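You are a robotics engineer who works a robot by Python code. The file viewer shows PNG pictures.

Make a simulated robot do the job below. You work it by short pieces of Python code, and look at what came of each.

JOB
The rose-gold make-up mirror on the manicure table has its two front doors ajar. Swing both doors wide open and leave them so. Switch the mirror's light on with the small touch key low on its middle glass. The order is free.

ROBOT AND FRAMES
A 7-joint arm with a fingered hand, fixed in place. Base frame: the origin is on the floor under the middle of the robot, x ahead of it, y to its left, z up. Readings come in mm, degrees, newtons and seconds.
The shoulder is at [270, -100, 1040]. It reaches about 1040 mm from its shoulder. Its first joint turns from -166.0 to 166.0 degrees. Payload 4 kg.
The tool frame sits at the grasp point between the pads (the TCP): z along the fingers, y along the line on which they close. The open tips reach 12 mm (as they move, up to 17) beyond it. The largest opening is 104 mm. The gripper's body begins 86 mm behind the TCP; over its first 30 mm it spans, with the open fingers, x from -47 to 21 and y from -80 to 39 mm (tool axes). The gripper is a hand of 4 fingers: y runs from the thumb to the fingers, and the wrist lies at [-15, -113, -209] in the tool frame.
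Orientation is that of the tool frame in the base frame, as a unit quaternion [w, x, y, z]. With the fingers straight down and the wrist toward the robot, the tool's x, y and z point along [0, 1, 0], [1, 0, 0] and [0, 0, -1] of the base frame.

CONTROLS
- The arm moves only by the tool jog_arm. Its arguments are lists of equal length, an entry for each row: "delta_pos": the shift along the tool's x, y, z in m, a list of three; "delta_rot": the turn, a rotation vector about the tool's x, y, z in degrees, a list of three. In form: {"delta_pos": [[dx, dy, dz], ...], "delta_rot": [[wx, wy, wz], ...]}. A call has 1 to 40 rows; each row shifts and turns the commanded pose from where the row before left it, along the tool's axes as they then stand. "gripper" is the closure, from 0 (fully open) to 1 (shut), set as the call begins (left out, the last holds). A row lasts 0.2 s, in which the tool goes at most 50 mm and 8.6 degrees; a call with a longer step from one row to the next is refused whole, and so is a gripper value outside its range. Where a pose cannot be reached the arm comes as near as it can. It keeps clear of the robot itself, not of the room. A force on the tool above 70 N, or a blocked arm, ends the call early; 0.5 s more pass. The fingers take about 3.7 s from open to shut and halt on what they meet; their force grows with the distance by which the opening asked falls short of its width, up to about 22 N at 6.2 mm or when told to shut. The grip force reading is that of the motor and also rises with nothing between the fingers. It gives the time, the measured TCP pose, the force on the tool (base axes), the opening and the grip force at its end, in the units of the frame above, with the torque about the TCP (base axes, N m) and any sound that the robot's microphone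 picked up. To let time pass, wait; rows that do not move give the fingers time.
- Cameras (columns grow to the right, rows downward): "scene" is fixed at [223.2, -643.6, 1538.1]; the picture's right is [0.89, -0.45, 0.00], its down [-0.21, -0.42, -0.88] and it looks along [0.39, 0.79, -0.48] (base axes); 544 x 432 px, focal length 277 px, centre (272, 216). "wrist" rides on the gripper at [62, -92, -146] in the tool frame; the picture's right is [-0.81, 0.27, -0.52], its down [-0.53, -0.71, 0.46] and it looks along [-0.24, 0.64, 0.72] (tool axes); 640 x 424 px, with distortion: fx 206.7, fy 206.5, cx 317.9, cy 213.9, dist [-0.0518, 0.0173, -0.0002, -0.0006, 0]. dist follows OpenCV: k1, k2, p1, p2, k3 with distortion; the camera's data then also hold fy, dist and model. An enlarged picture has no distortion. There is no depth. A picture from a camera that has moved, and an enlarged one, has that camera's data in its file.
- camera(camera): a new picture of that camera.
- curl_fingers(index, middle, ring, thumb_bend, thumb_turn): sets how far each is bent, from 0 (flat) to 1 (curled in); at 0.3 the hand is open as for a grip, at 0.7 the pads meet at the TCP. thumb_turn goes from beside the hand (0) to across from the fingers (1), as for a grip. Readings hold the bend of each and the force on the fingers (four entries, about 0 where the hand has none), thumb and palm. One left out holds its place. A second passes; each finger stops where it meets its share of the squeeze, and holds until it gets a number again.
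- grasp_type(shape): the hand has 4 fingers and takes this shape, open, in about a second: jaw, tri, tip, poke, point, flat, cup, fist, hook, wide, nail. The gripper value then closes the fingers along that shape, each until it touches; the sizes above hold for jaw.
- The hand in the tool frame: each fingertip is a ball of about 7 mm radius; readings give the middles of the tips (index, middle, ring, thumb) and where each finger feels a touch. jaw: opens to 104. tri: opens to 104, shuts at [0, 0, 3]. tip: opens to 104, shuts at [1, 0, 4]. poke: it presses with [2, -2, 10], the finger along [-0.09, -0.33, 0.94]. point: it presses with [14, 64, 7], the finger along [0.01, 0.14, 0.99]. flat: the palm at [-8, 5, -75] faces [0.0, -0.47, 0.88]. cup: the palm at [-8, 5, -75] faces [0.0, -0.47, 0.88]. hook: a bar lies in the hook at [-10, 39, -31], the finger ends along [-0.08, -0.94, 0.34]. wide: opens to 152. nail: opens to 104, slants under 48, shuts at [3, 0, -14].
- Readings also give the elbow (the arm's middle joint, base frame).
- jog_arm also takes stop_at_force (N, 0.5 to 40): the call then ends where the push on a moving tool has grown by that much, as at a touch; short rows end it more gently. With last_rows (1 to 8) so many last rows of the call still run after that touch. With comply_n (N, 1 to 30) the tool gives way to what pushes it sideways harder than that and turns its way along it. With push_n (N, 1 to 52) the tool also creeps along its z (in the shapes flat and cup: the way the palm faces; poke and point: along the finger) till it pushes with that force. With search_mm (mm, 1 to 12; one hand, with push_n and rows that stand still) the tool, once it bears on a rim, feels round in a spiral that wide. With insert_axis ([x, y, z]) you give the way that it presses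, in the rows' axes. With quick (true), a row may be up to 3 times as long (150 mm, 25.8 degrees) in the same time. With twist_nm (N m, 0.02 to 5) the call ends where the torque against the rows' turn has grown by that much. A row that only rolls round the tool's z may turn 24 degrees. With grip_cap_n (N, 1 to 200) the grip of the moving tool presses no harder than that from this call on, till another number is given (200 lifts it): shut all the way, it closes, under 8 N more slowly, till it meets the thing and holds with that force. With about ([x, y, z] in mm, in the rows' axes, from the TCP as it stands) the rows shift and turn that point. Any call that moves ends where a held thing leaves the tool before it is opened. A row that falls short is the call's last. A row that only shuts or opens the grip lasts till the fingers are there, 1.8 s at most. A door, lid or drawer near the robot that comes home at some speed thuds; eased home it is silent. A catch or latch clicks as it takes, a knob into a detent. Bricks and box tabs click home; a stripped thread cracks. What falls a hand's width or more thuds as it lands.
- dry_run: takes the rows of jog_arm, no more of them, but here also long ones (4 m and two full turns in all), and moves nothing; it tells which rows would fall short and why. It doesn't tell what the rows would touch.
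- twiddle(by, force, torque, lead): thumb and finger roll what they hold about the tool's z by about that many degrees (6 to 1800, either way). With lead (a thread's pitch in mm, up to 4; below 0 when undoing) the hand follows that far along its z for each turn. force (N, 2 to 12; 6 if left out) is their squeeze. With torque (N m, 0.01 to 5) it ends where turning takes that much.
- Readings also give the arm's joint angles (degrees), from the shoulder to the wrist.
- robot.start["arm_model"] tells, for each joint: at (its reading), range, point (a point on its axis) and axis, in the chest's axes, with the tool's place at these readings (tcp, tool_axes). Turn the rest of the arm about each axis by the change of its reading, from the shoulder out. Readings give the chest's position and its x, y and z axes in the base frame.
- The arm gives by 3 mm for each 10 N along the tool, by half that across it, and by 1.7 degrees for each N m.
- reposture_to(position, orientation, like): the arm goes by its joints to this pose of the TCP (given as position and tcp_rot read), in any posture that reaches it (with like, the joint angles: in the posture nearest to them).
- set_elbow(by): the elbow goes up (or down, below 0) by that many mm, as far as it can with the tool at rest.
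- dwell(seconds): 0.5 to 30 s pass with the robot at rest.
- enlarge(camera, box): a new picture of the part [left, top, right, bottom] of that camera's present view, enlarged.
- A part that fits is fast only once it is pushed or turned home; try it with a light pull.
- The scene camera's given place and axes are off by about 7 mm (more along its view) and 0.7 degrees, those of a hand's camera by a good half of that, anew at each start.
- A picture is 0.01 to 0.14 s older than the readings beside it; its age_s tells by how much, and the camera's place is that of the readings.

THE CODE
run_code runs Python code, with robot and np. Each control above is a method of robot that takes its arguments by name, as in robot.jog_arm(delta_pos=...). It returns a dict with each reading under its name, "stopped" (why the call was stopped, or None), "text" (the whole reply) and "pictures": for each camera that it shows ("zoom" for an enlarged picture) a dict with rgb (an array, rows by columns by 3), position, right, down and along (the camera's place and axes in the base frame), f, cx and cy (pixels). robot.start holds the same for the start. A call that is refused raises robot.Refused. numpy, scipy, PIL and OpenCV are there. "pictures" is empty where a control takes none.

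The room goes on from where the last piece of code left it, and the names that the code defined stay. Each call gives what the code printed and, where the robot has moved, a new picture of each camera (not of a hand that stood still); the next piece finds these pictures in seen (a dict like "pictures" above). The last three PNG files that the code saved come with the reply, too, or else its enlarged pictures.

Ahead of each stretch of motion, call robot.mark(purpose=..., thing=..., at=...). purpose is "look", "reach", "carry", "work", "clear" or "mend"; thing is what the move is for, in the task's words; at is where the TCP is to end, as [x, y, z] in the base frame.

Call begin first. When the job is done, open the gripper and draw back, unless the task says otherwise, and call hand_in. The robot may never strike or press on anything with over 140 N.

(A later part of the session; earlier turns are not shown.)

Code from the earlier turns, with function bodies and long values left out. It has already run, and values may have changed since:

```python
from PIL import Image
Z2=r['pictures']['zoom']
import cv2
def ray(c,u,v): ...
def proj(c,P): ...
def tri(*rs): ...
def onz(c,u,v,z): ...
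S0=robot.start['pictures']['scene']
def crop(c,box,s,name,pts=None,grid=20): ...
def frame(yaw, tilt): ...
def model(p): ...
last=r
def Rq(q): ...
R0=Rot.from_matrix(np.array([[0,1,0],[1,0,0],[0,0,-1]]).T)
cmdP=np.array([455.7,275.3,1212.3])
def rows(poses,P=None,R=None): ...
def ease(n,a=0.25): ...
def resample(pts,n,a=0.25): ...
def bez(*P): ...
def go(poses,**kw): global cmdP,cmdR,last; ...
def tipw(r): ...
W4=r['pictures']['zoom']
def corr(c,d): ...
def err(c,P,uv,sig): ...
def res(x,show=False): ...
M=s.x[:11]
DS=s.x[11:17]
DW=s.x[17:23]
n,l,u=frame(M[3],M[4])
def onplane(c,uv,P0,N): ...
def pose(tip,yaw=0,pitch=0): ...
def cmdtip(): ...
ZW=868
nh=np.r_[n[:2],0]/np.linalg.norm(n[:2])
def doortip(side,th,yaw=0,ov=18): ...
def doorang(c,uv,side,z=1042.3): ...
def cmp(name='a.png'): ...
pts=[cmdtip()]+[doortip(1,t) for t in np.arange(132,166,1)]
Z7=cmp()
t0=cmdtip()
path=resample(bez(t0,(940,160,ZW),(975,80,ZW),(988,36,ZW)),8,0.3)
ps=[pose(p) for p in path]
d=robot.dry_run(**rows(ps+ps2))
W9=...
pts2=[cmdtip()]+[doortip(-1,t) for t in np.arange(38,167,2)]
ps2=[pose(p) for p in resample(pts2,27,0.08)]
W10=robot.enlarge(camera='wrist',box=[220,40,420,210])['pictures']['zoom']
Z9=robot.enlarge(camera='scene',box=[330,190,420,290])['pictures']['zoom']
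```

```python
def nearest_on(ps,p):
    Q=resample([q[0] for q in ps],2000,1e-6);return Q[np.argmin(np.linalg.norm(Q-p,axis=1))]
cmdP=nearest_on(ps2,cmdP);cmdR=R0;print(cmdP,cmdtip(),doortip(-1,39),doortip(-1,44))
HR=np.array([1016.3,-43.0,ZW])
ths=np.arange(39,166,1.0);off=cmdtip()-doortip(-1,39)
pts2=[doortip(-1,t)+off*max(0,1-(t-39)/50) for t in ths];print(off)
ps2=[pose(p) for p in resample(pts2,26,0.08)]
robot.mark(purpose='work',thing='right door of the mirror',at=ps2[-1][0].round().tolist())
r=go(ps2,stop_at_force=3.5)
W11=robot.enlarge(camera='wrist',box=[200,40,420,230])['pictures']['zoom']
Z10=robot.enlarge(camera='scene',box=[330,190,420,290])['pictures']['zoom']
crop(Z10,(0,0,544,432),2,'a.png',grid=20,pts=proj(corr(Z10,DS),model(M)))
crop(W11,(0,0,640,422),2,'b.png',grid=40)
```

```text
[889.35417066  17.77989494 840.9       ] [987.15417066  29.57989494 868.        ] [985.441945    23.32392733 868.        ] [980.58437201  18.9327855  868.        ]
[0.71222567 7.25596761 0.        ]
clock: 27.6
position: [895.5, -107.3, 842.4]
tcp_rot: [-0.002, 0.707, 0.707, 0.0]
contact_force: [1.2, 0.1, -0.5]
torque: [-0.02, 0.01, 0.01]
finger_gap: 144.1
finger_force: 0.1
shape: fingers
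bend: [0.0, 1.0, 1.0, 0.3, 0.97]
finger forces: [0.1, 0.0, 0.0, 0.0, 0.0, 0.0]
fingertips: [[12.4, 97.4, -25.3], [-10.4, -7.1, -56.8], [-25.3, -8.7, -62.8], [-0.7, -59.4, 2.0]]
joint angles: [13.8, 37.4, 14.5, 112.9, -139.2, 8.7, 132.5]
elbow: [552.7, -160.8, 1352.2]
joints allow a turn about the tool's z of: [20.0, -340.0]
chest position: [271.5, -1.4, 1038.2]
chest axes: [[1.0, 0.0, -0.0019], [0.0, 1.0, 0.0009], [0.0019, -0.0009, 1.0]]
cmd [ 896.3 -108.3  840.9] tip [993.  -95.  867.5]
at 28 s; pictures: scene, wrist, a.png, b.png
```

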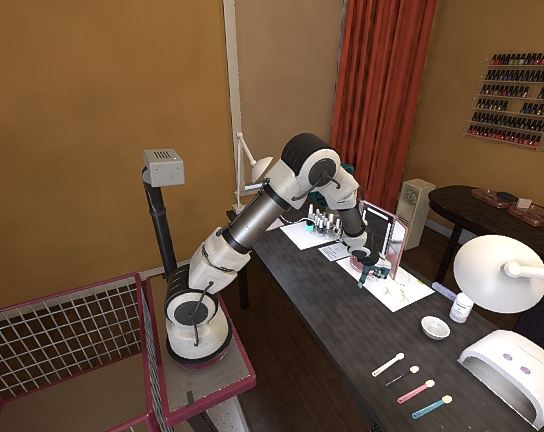

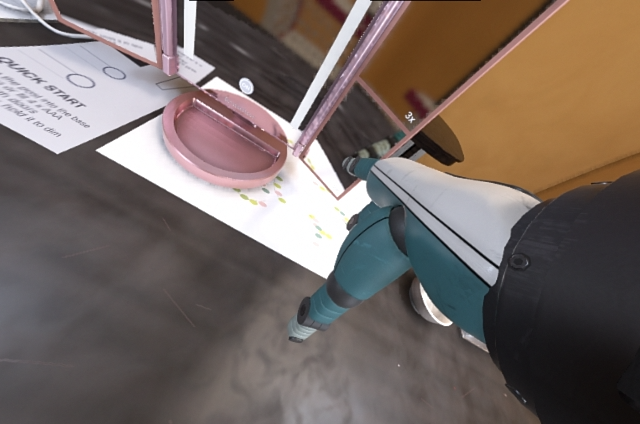

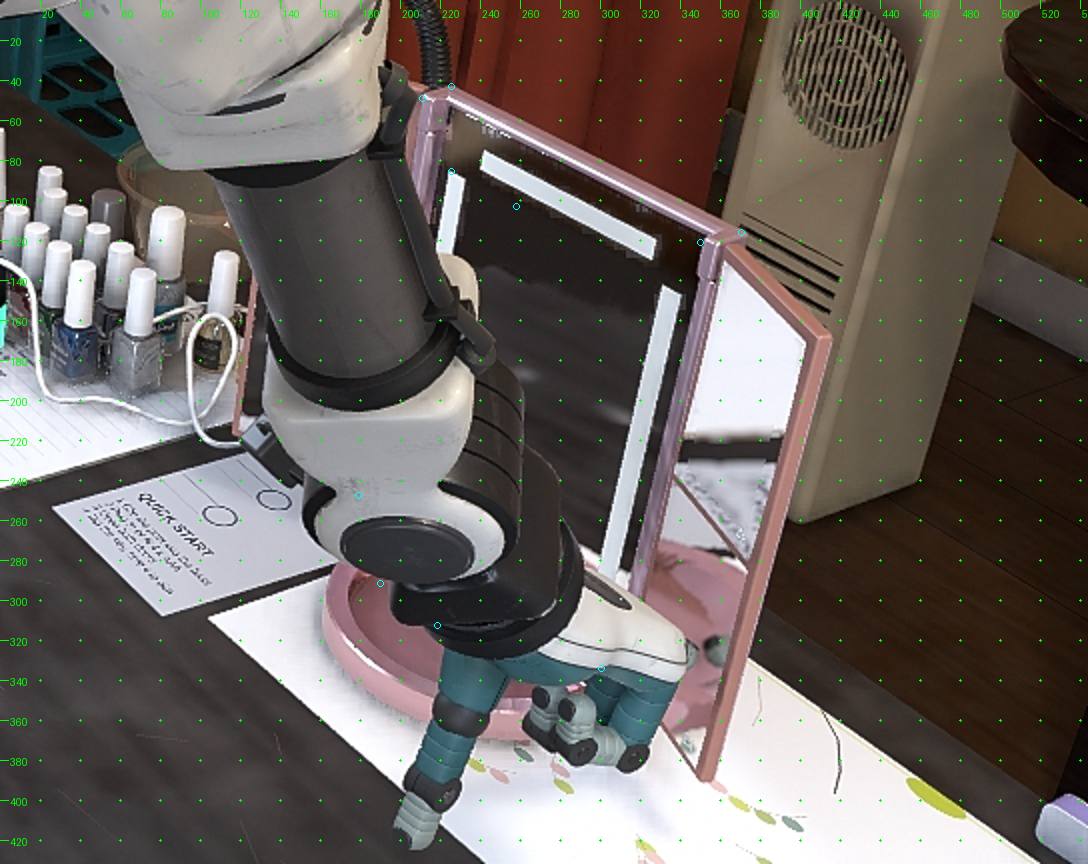

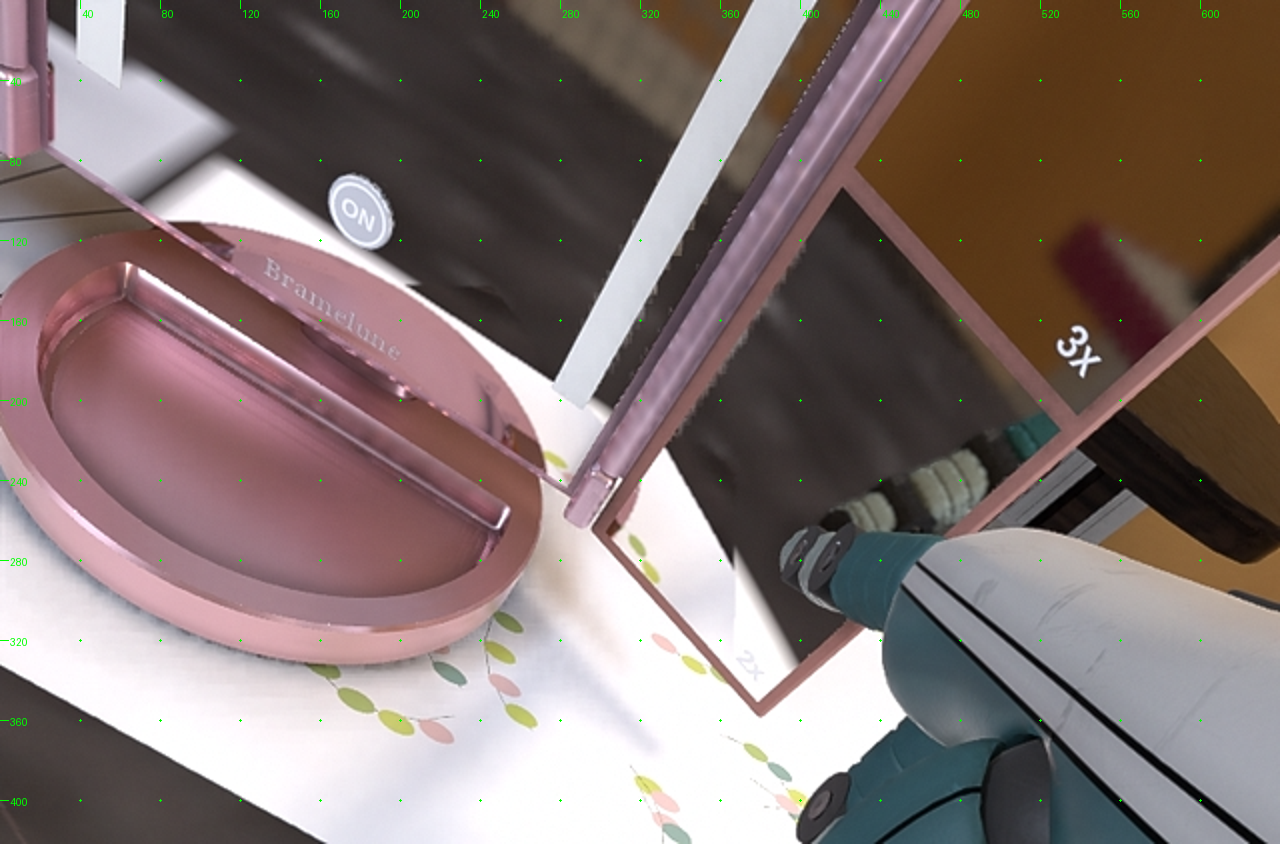

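```python
HR=np.array([1016.3,-44.0,ZW])
print(doorang(Z10,(411,168),-1),doorang(Z10,(353,390),-1,812.8))
print(tri(ray(corr(W10,DW),369,281),ray(corr(W11,DW),180,106)))
print(tri(ray(corr(W10,DW),369,281),ray(corr(W11,DW),180,106),ray(corr(W4,DW),332.5,150)))
for c,uv in((W10,(369,281)),(W11,(180,106)),(W9,(298.5,242))):
    print(onplane(corr(c,DW),uv,M[:3]-12*n,n).round(1))
print('strip corner',tri(ray(corr(W10,DW),263,226),ray(corr(W11,DW),60,44)))
print(Z10['rgb'][100,280],Z10['rgb'][200,325],Z9['rgb'][85,255],Z9['rgb'][150,218],W10['rgb'][120,308],W11['rgb'][100,338])
print(Z10['rgb'][300,500],Z10['rgb'][150,450])
```

```text
(array([ 995.7, -118.9, 1042.3]), np.float64(77.7), np.float64(161.7)) (array([ 997.9, -119.2,  812.8]), np.float64(77.4), np.float64(163.3))
(array([1016.8,   37.7,  850.7]), [0.2, 0.2])
(array([1017.7,   38.2,  851.1]), [0.9, 1.2, 2.0])
[1021.7   36.8  848. ]
[1021.6   39.6  847.4]
[1021.6   40.   849.3]
strip corner (array([1013.6,   94.7,  841.2]), [0.6, 0.6])
[206 214 222] [195 202 213] [228 237 248] [190 198 207] [194 196 204] [209 212 220]
[48 29 16] [101  91  74]
at 28 s; pictures: none, as the robot has not moved
```

```python
HR=np.array([1016.3,-43.0,ZW])
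ps=[pose(doortip(-1,t)) for t in (167,169.5,171)]
robot.mark(purpose='work',thing='right door of the mirror',at=ps[-1][0].round().tolist())
r=go(ps,stop_at_force=2.0)
KEY=np.array([1017.5,38.0,851.0])
t0=cmdtip();pre=np.array([1001,37.2,851.5])
path=resample(bez(t0,(950,-90,865),(950,37,852),pre),9,0.3);print(path.round(1))
ps=[pose(p) for p in path]
robot.mark(purpose='reach',thing='touch key on the middle glass',at=ps[-1][0].round().tolist())
r=go(ps)
W12=robot.enlarge(camera='wrist',box=[300,105,410,195])['pictures']['zoom']
Z11=robot.enlarge(camera='scene',box=[330,190,420,290])['pictures']['zoom']
Z12=robot.enlarge(camera='scene',box=[345,232,390,268])['pictures']['zoom']
T=tipw(r)
crop(Z11,(0,0,544,432),2,'a.png',grid=20)
crop(W12,(0,0,640,422),2,'b.png',grid=40,pts=proj(corr(W12,DW),[KEY,T,T+[7.5,0,0]]))
crop(Z12,(0,0,544,432),2,'c.png',grid=40,pts=proj(corr(Z12,DS),[KEY,T,T+[7.5,0,0]]))
```

```text
clock: 28.7
position: [901.1, -109.7, 841.3]
tcp_rot: [-0.002, 0.707, 0.707, 0.0]
contact_force: [-0.5, -0.4, 0.6]
torque: [-0.01, -0.01, -0.01]
finger_gap: 152.7
finger_force: 0.5
shape: fingers
bend: [0.0, 1.0, 1.0, 0.3, 0.97]
finger forces: [0.5, 0.0, 0.1, 0.0, 0.0, 0.0]
fingertips: [[14.7, 102.5, -33.4], [-10.4, -7.1, -56.8], [-25.3, -8.7, -62.8], [-0.7, -59.4, 2.0]]
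touch: [[11.6, 112.1, -35.6], -, -, -]
joint angles: [13.3, 37.7, 13.6, 111.8, -138.7, 7.9, 132.1]
elbow: [557.0, -157.9, 1353.0]
joints allow a turn about the tool's z of: [20.0, -340.0]
chest position: [271.5, -1.4, 1038.2]
chest axes: [[1.0, 0.0, -0.0019], [0.0, 1.0, 0.001], [0.0019, -0.001, 1.0]]
cmd [ 902.  -110.4  840.9] tip [1003.7  -95.1  874.5]
[[ 995.   -97.3  867.7]
 [ 982.5  -89.4  866.3]
 [ 969.6  -68.5  863.6]
 [ 963.4  -42.6  860.5]
 [ 963.2  -15.9  857.5]
 [ 969.1   10.   854.6]
 [ 982.7   30.4  852.4]
 [ 996.    36.8  851.6]
 [1001.    37.2  851.5]]
clock: 31.5
position: [901.9, 25.5, 823.7]
tcp_rot: [-0.002, 0.707, 0.707, 0.0]
contact_force: [-0.3, -1.1, -0.5]
torque: [0.02, -0.01, -0.01]
finger_gap: 143.1
finger_force: 0.1
shape: fingers
bend: [0.0, 1.0, 1.0, 0.3, 0.97]
finger forces: [0.0, 0.0, 0.0, 0.0, 0.1, 0.1]
fingertips: [[11.7, 95.8, -24.4], [-10.4, -7.1, -56.8], [-25.3, -8.7, -62.8], [-0.7, -59.4, 2.0]]
joint angles: [-5.4, 40.3, 8.7, 109.5, -118.1, 13.4, 125.1]
elbow: [574.2, -62.7, 1339.6]
joints allow a turn about the tool's z of: [180.0, -350.0]
chest position: [271.6, -1.0, 1038.2]
chest axes: [[1.0, 0.0001, -0.0019], [-0.0001, 1.0, 0.0006], [0.0019, -0.0006, 1.0]]
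cmd [903.2  25.4 824.4] tip [997.8  37.1 847.9]
at 32 s; pictures: scene, wrist, a.png, b.png, c.png
```

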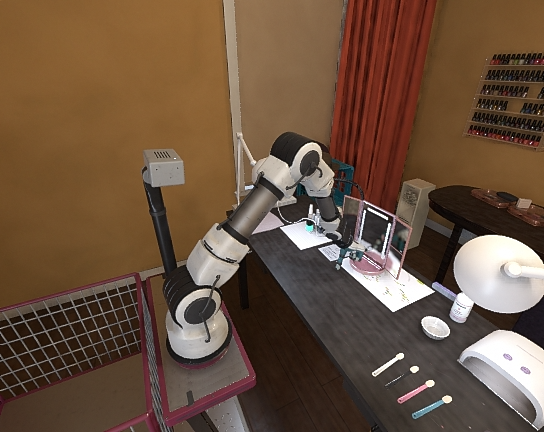

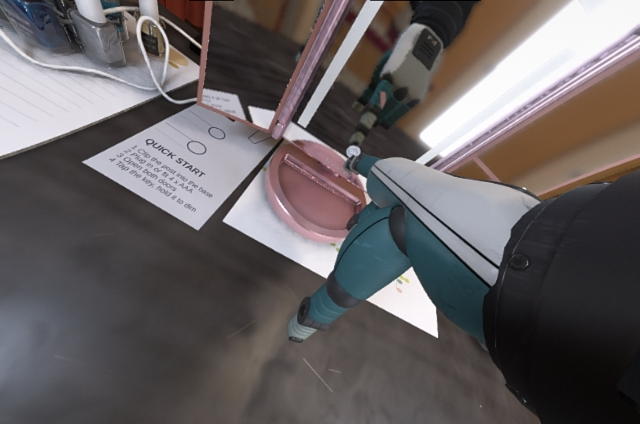

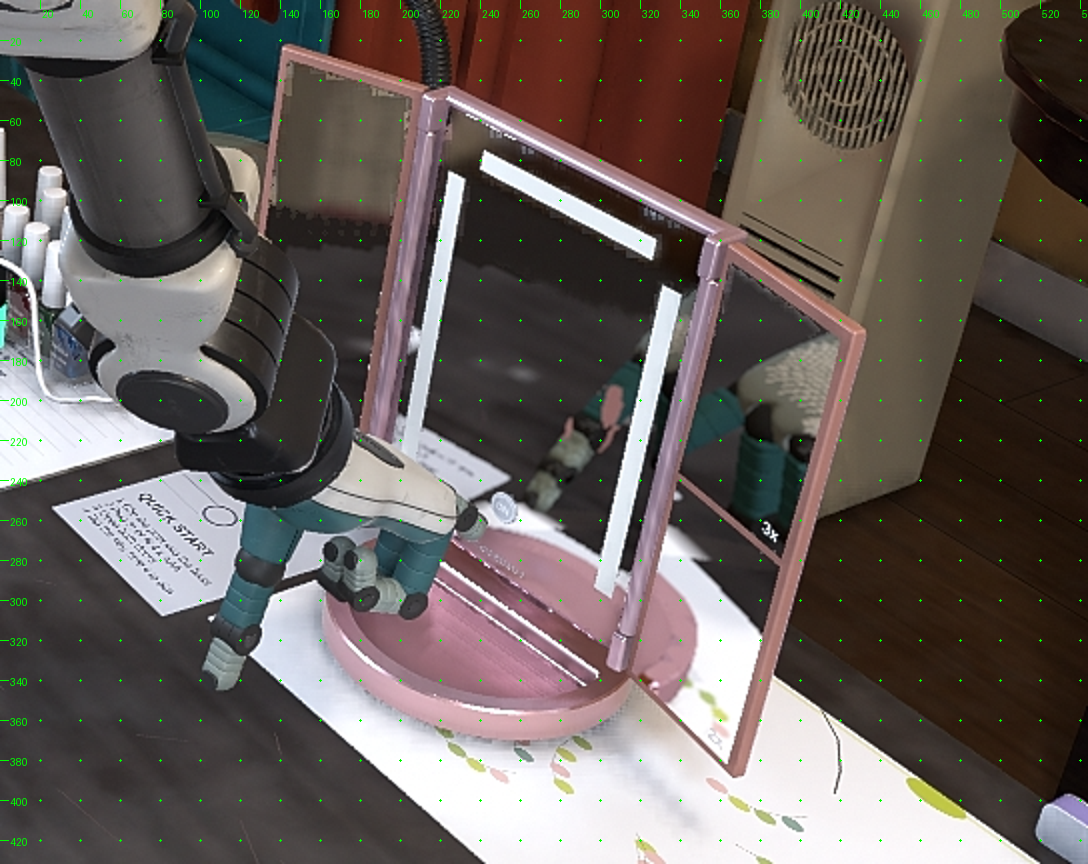

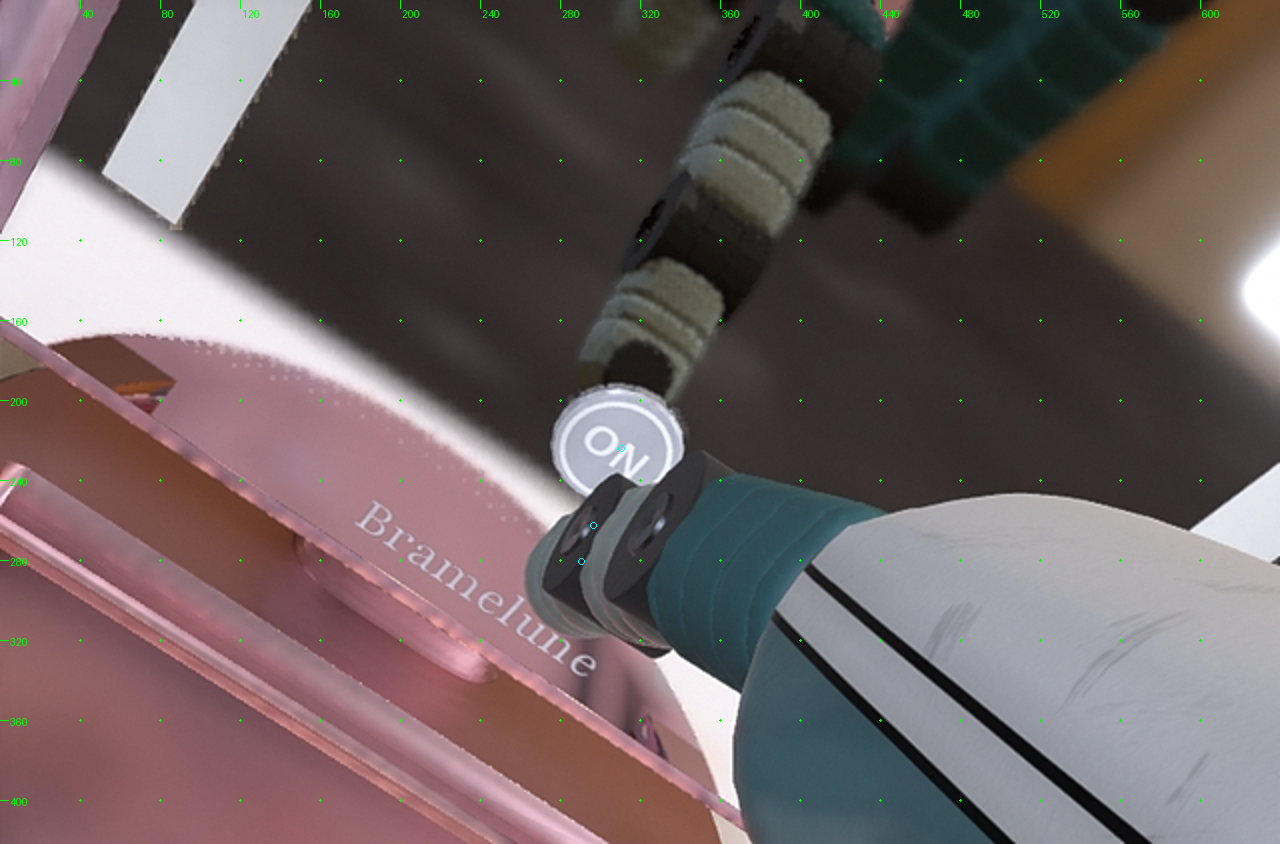

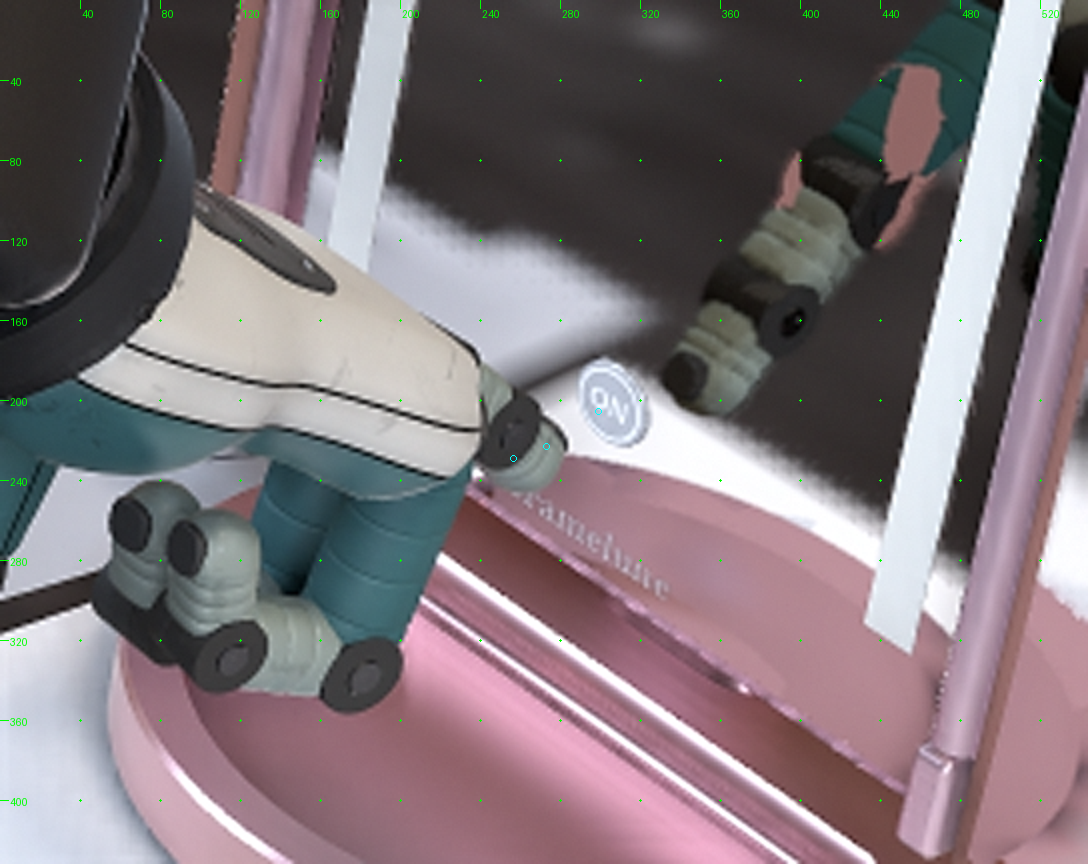

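```python
def strips(Z): return [Z['rgb'][y-1:y+2,x-1:x+2].reshape(-1,3).mean(0).round() for x,y in ((280,100),(324,200),(219,150),(450,150),(90,290))]
print('before',strips(Z11),W12['rgb'][60,95])
t0=cmdtip();fw=-nh
pts=[t0+fw*d+[0,0.3,1.0] for d in (4,7,9,11,13,15,17)]
pts+= [pts[-1]-fw*d for d in (10,22,28)]
ps=[pose(p) for p in pts]
robot.mark(purpose='work',thing='touch key on the middle glass',at=pose(t0+fw*12+[0,0.3,1])[0].round().tolist())
r=go(ps,stop_at_force=1.5,last_rows=3)
W13=robot.enlarge(camera='wrist',box=[300,105,410,195])['pictures']['zoom']
Z13=robot.enlarge(camera='scene',box=[330,190,420,290])['pictures']['zoom']
print('after',strips(Z13))
```

```text
before [array([231., 240., 248.]), array([226., 235., 244.]), array([215., 224., 233.]), array([101.,  90.,  74.]), array([209., 212., 226.])] [206 208 215]
clock: 34.6
position: [898.2, 26.3, 826.7]
tcp_rot: [-0.002, 0.708, 0.706, 0.0]
contact_force: [-0.4, 0.1, -0.2]
torque: [0.0, 0.02, 0.01]
finger_gap: 144.4
finger_force: 0.1
shape: fingers
bend: [0.0, 1.0, 1.0, 0.3, 0.97]
finger forces: [0.1, 0.0, 0.1, 0.0, 0.1, 0.1]
fingertips: [[10.2, 96.9, -24.9], [-10.4, -7.1, -56.8], [-25.3, -8.7, -62.8], [-0.7, -59.4, 2.0]]
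joint angles: [-4.8, 40.0, 9.6, 109.9, -117.7, 13.8, 124.5]
elbow: [570.0, -68.4, 1339.2]
joints allow a turn about the tool's z of: [180.0, -350.0]
a touch in row 8; it went on from row 9
chest position: [271.6, -0.9, 1038.2]
chest axes: [[1.0, 0.0001, -0.0019], [-0.0001, 1.0, 0.0005], [0.0019, -0.0005, 1.0]]
heard: click
cmd [892.2  25.1 825.4] tip [995.2  36.2 851.4]
after [array([255., 255., 255.]), array([254., 254., 254.]), array([255., 255., 255.]), array([90., 80., 65.]), array([220., 224., 236.])]
at 35 s; pictures: scene, wrist, 054_zoom.png, 055_zoom.png
```

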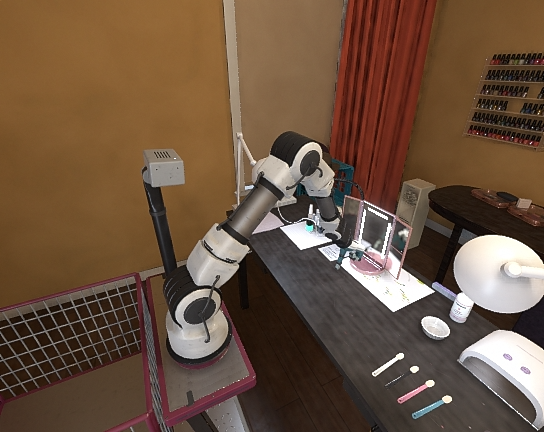

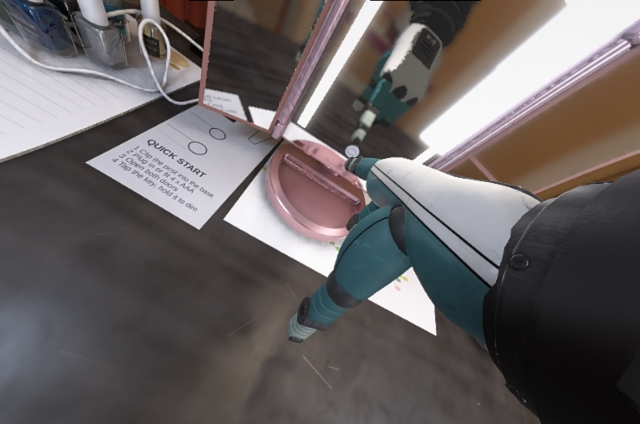

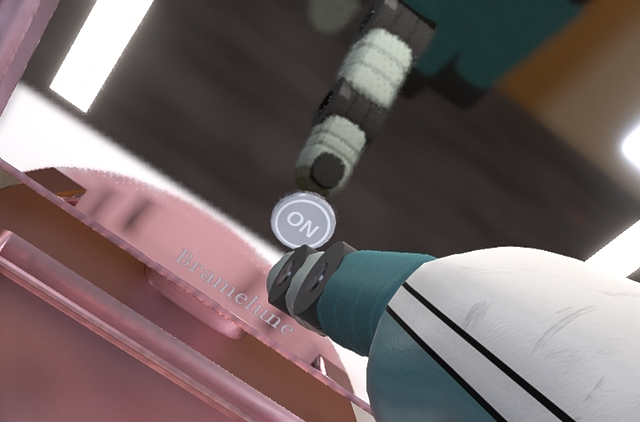

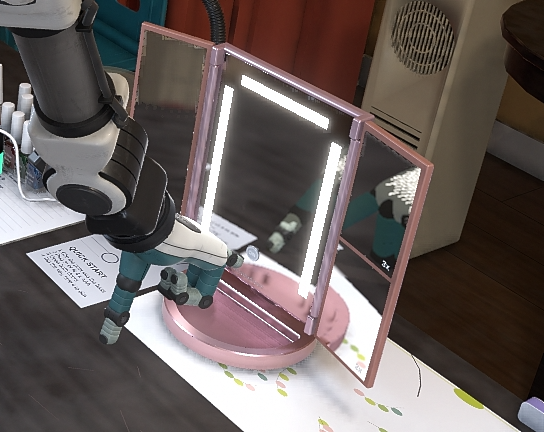

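```python
cmdP=np.array(last['position'])+[1,0,-1];cmdR=R0
path=resample(bez(cmdP,(800,18,860),(700,0,980)),9,0.3)
robot.mark(purpose='clear',thing='make-up mirror',at=[700,0,980])
r=go([(p,R0) for p in path],gripper=0.0)
Z14=robot.enlarge(camera='scene',box=[330,190,420,290])['pictures']['zoom']
print(strips(Z14))
crop(Z14,(0,0,544,432),2,'a.png',grid=20,pts=proj(corr(Z14,DS),model(M)[[0,3,4,7,8,9]]))
S1=robot.camera(camera='scene')['pictures']['scene']
g=lambda c:cv2.cvtColor(c['rgb'],cv2.COLOR_RGB2GRAY)
Image.fromarray(np.dstack([g(S0),g(S1),g(S1)])).resize((1088,864),Image.BICUBIC).save('b.png')
print(doorang(Z14,(142,22),1),doorang(Z14,(429,165),-1))
```

```text
clock: 37.4
position: [701.6, -1.3, 979.7]
tcp_rot: [-0.002, 0.707, 0.707, 0.0]
contact_force: [-0.1, 0.5, -0.6]
torque: [0.01, 0.01, 0.0]
finger_gap: 103.8
finger_force: 0.2
shape: jaw
bend: [0.3, 0.3, 0.3, 0.3, 0.97]
finger forces: [0.0, 0.1, 0.1, 0.0, 0.1, 0.1]
fingertips: [[6.3, 57.4, 3.3], [-11.3, 59.5, 4.4], [-28.3, 60.3, -0.1], [-0.7, -59.4, 2.0]]
joint angles: [-6.7, 3.3, 8.4, 138.6, -77.4, 9.6, 89.1]
elbow: [331.1, -87.8, 1460.7]
joints allow a turn about the tool's z of: [210.0, 0.0]
chest position: [271.2, -1.0, 1038.3]
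chest axes: [[1.0, 0.0, -0.0015], [0.0, 1.0, 0.0006], [0.0015, -0.0006, 1.0]]
cmd [700.   0. 980.] tip [759.    5.  976.3]
[array([254., 255., 254.]), array([254., 254., 255.]), array([255., 255., 255.]), array([84., 74., 60.]), array([213., 216., 227.])]
(array([ 986.3,  198.2, 1042.3]), np.float64(82.7), np.float64(167.3)) (array([1012.2, -122. , 1042.3]), np.float64(79.1), np.float64(174.1))
at 37 s; pictures: scene, wrist, a.png, b.png
```

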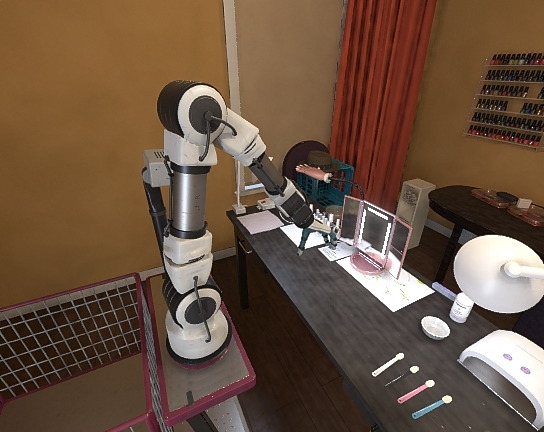

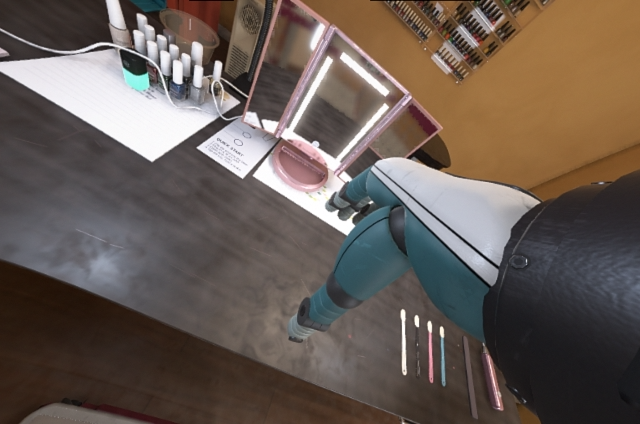

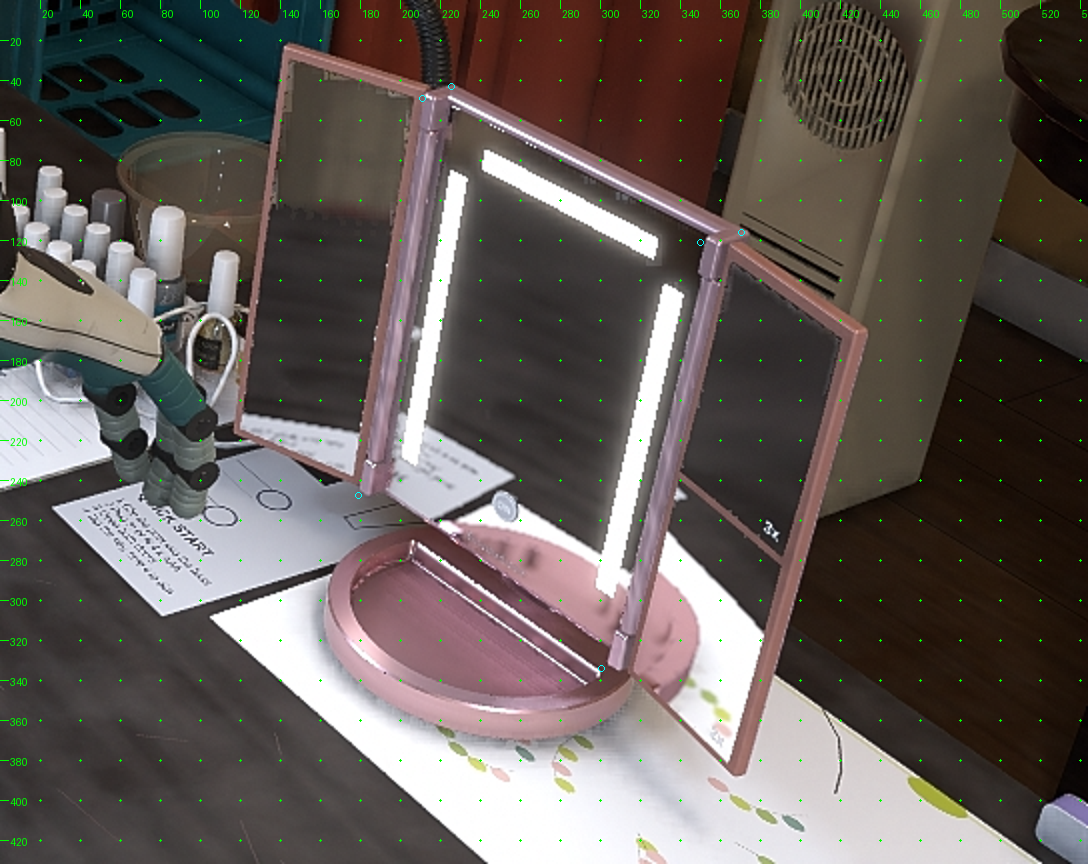

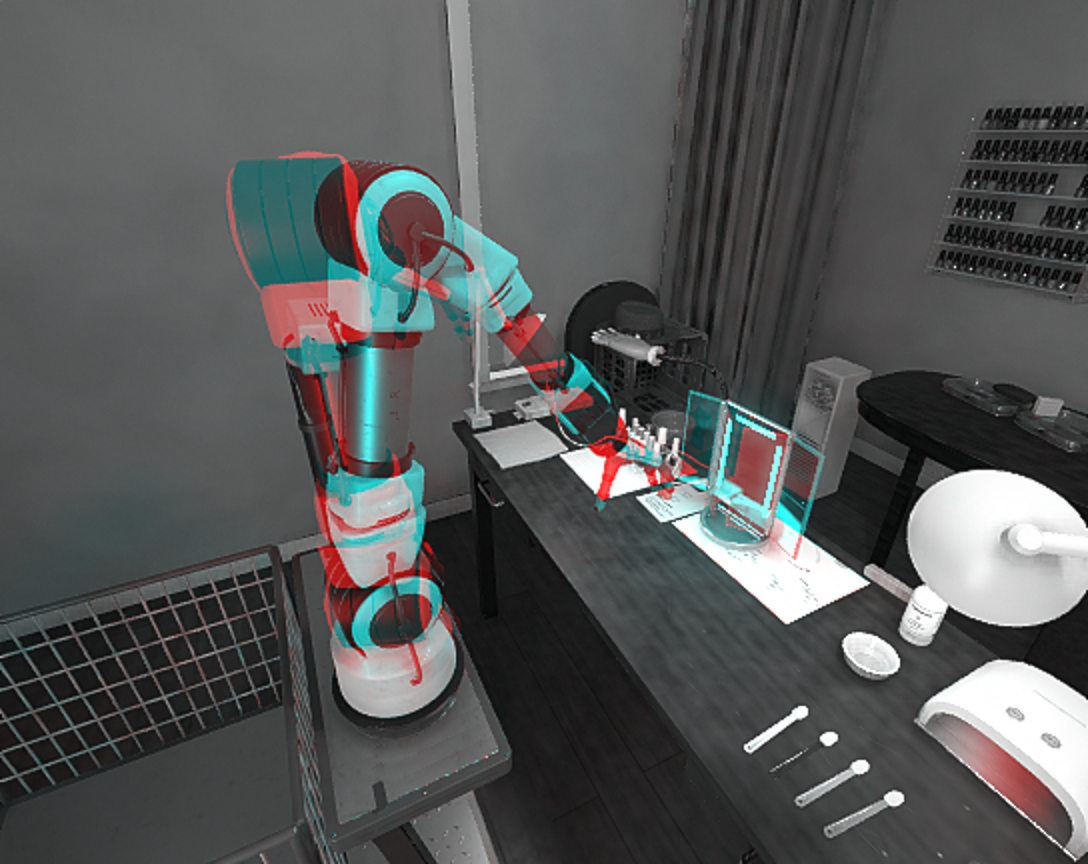

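```python
a=Image.fromarray(S0['rgb']).crop((440,320,544,432)).resize((520,560),Image.BICUBIC)
b=Image.fromarray(S1['rgb']).crop((440,320,544,432)).resize((520,560),Image.BICUBIC)
im=Image.new('RGB',(1040,560));im.paste(a,(0,0));im.paste(b,(520,0));im.save('a.png')
print(onz(corr(S1,DS),490,392,771),onz(corr(S1,DS),458,362,771))
```

```text
[ 930.  -518.3  771. ] [ 935.8 -426.8  771. ]
at 37 s; pictures: a.png
```

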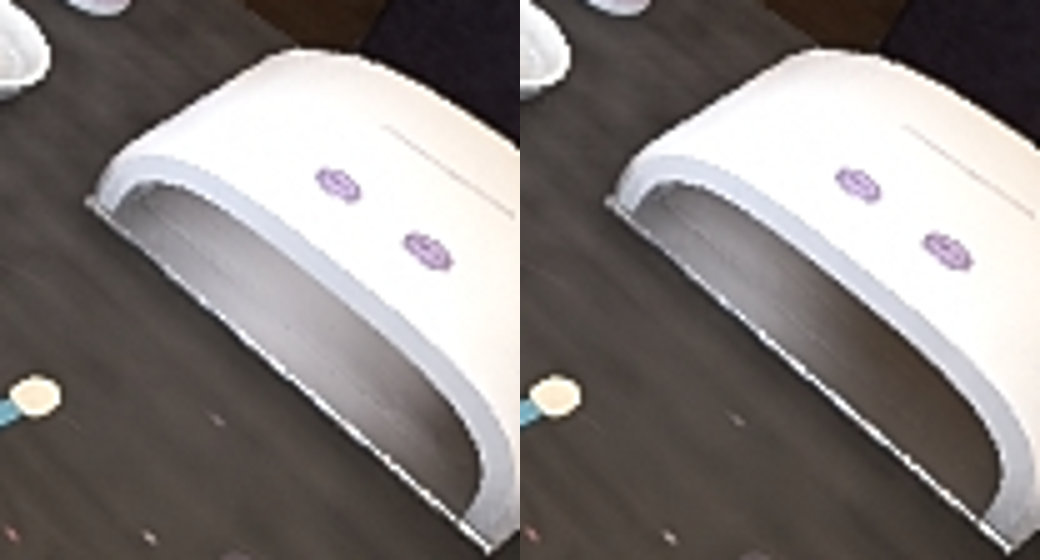

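Request:
hand_in()

```text
Handed in.
```

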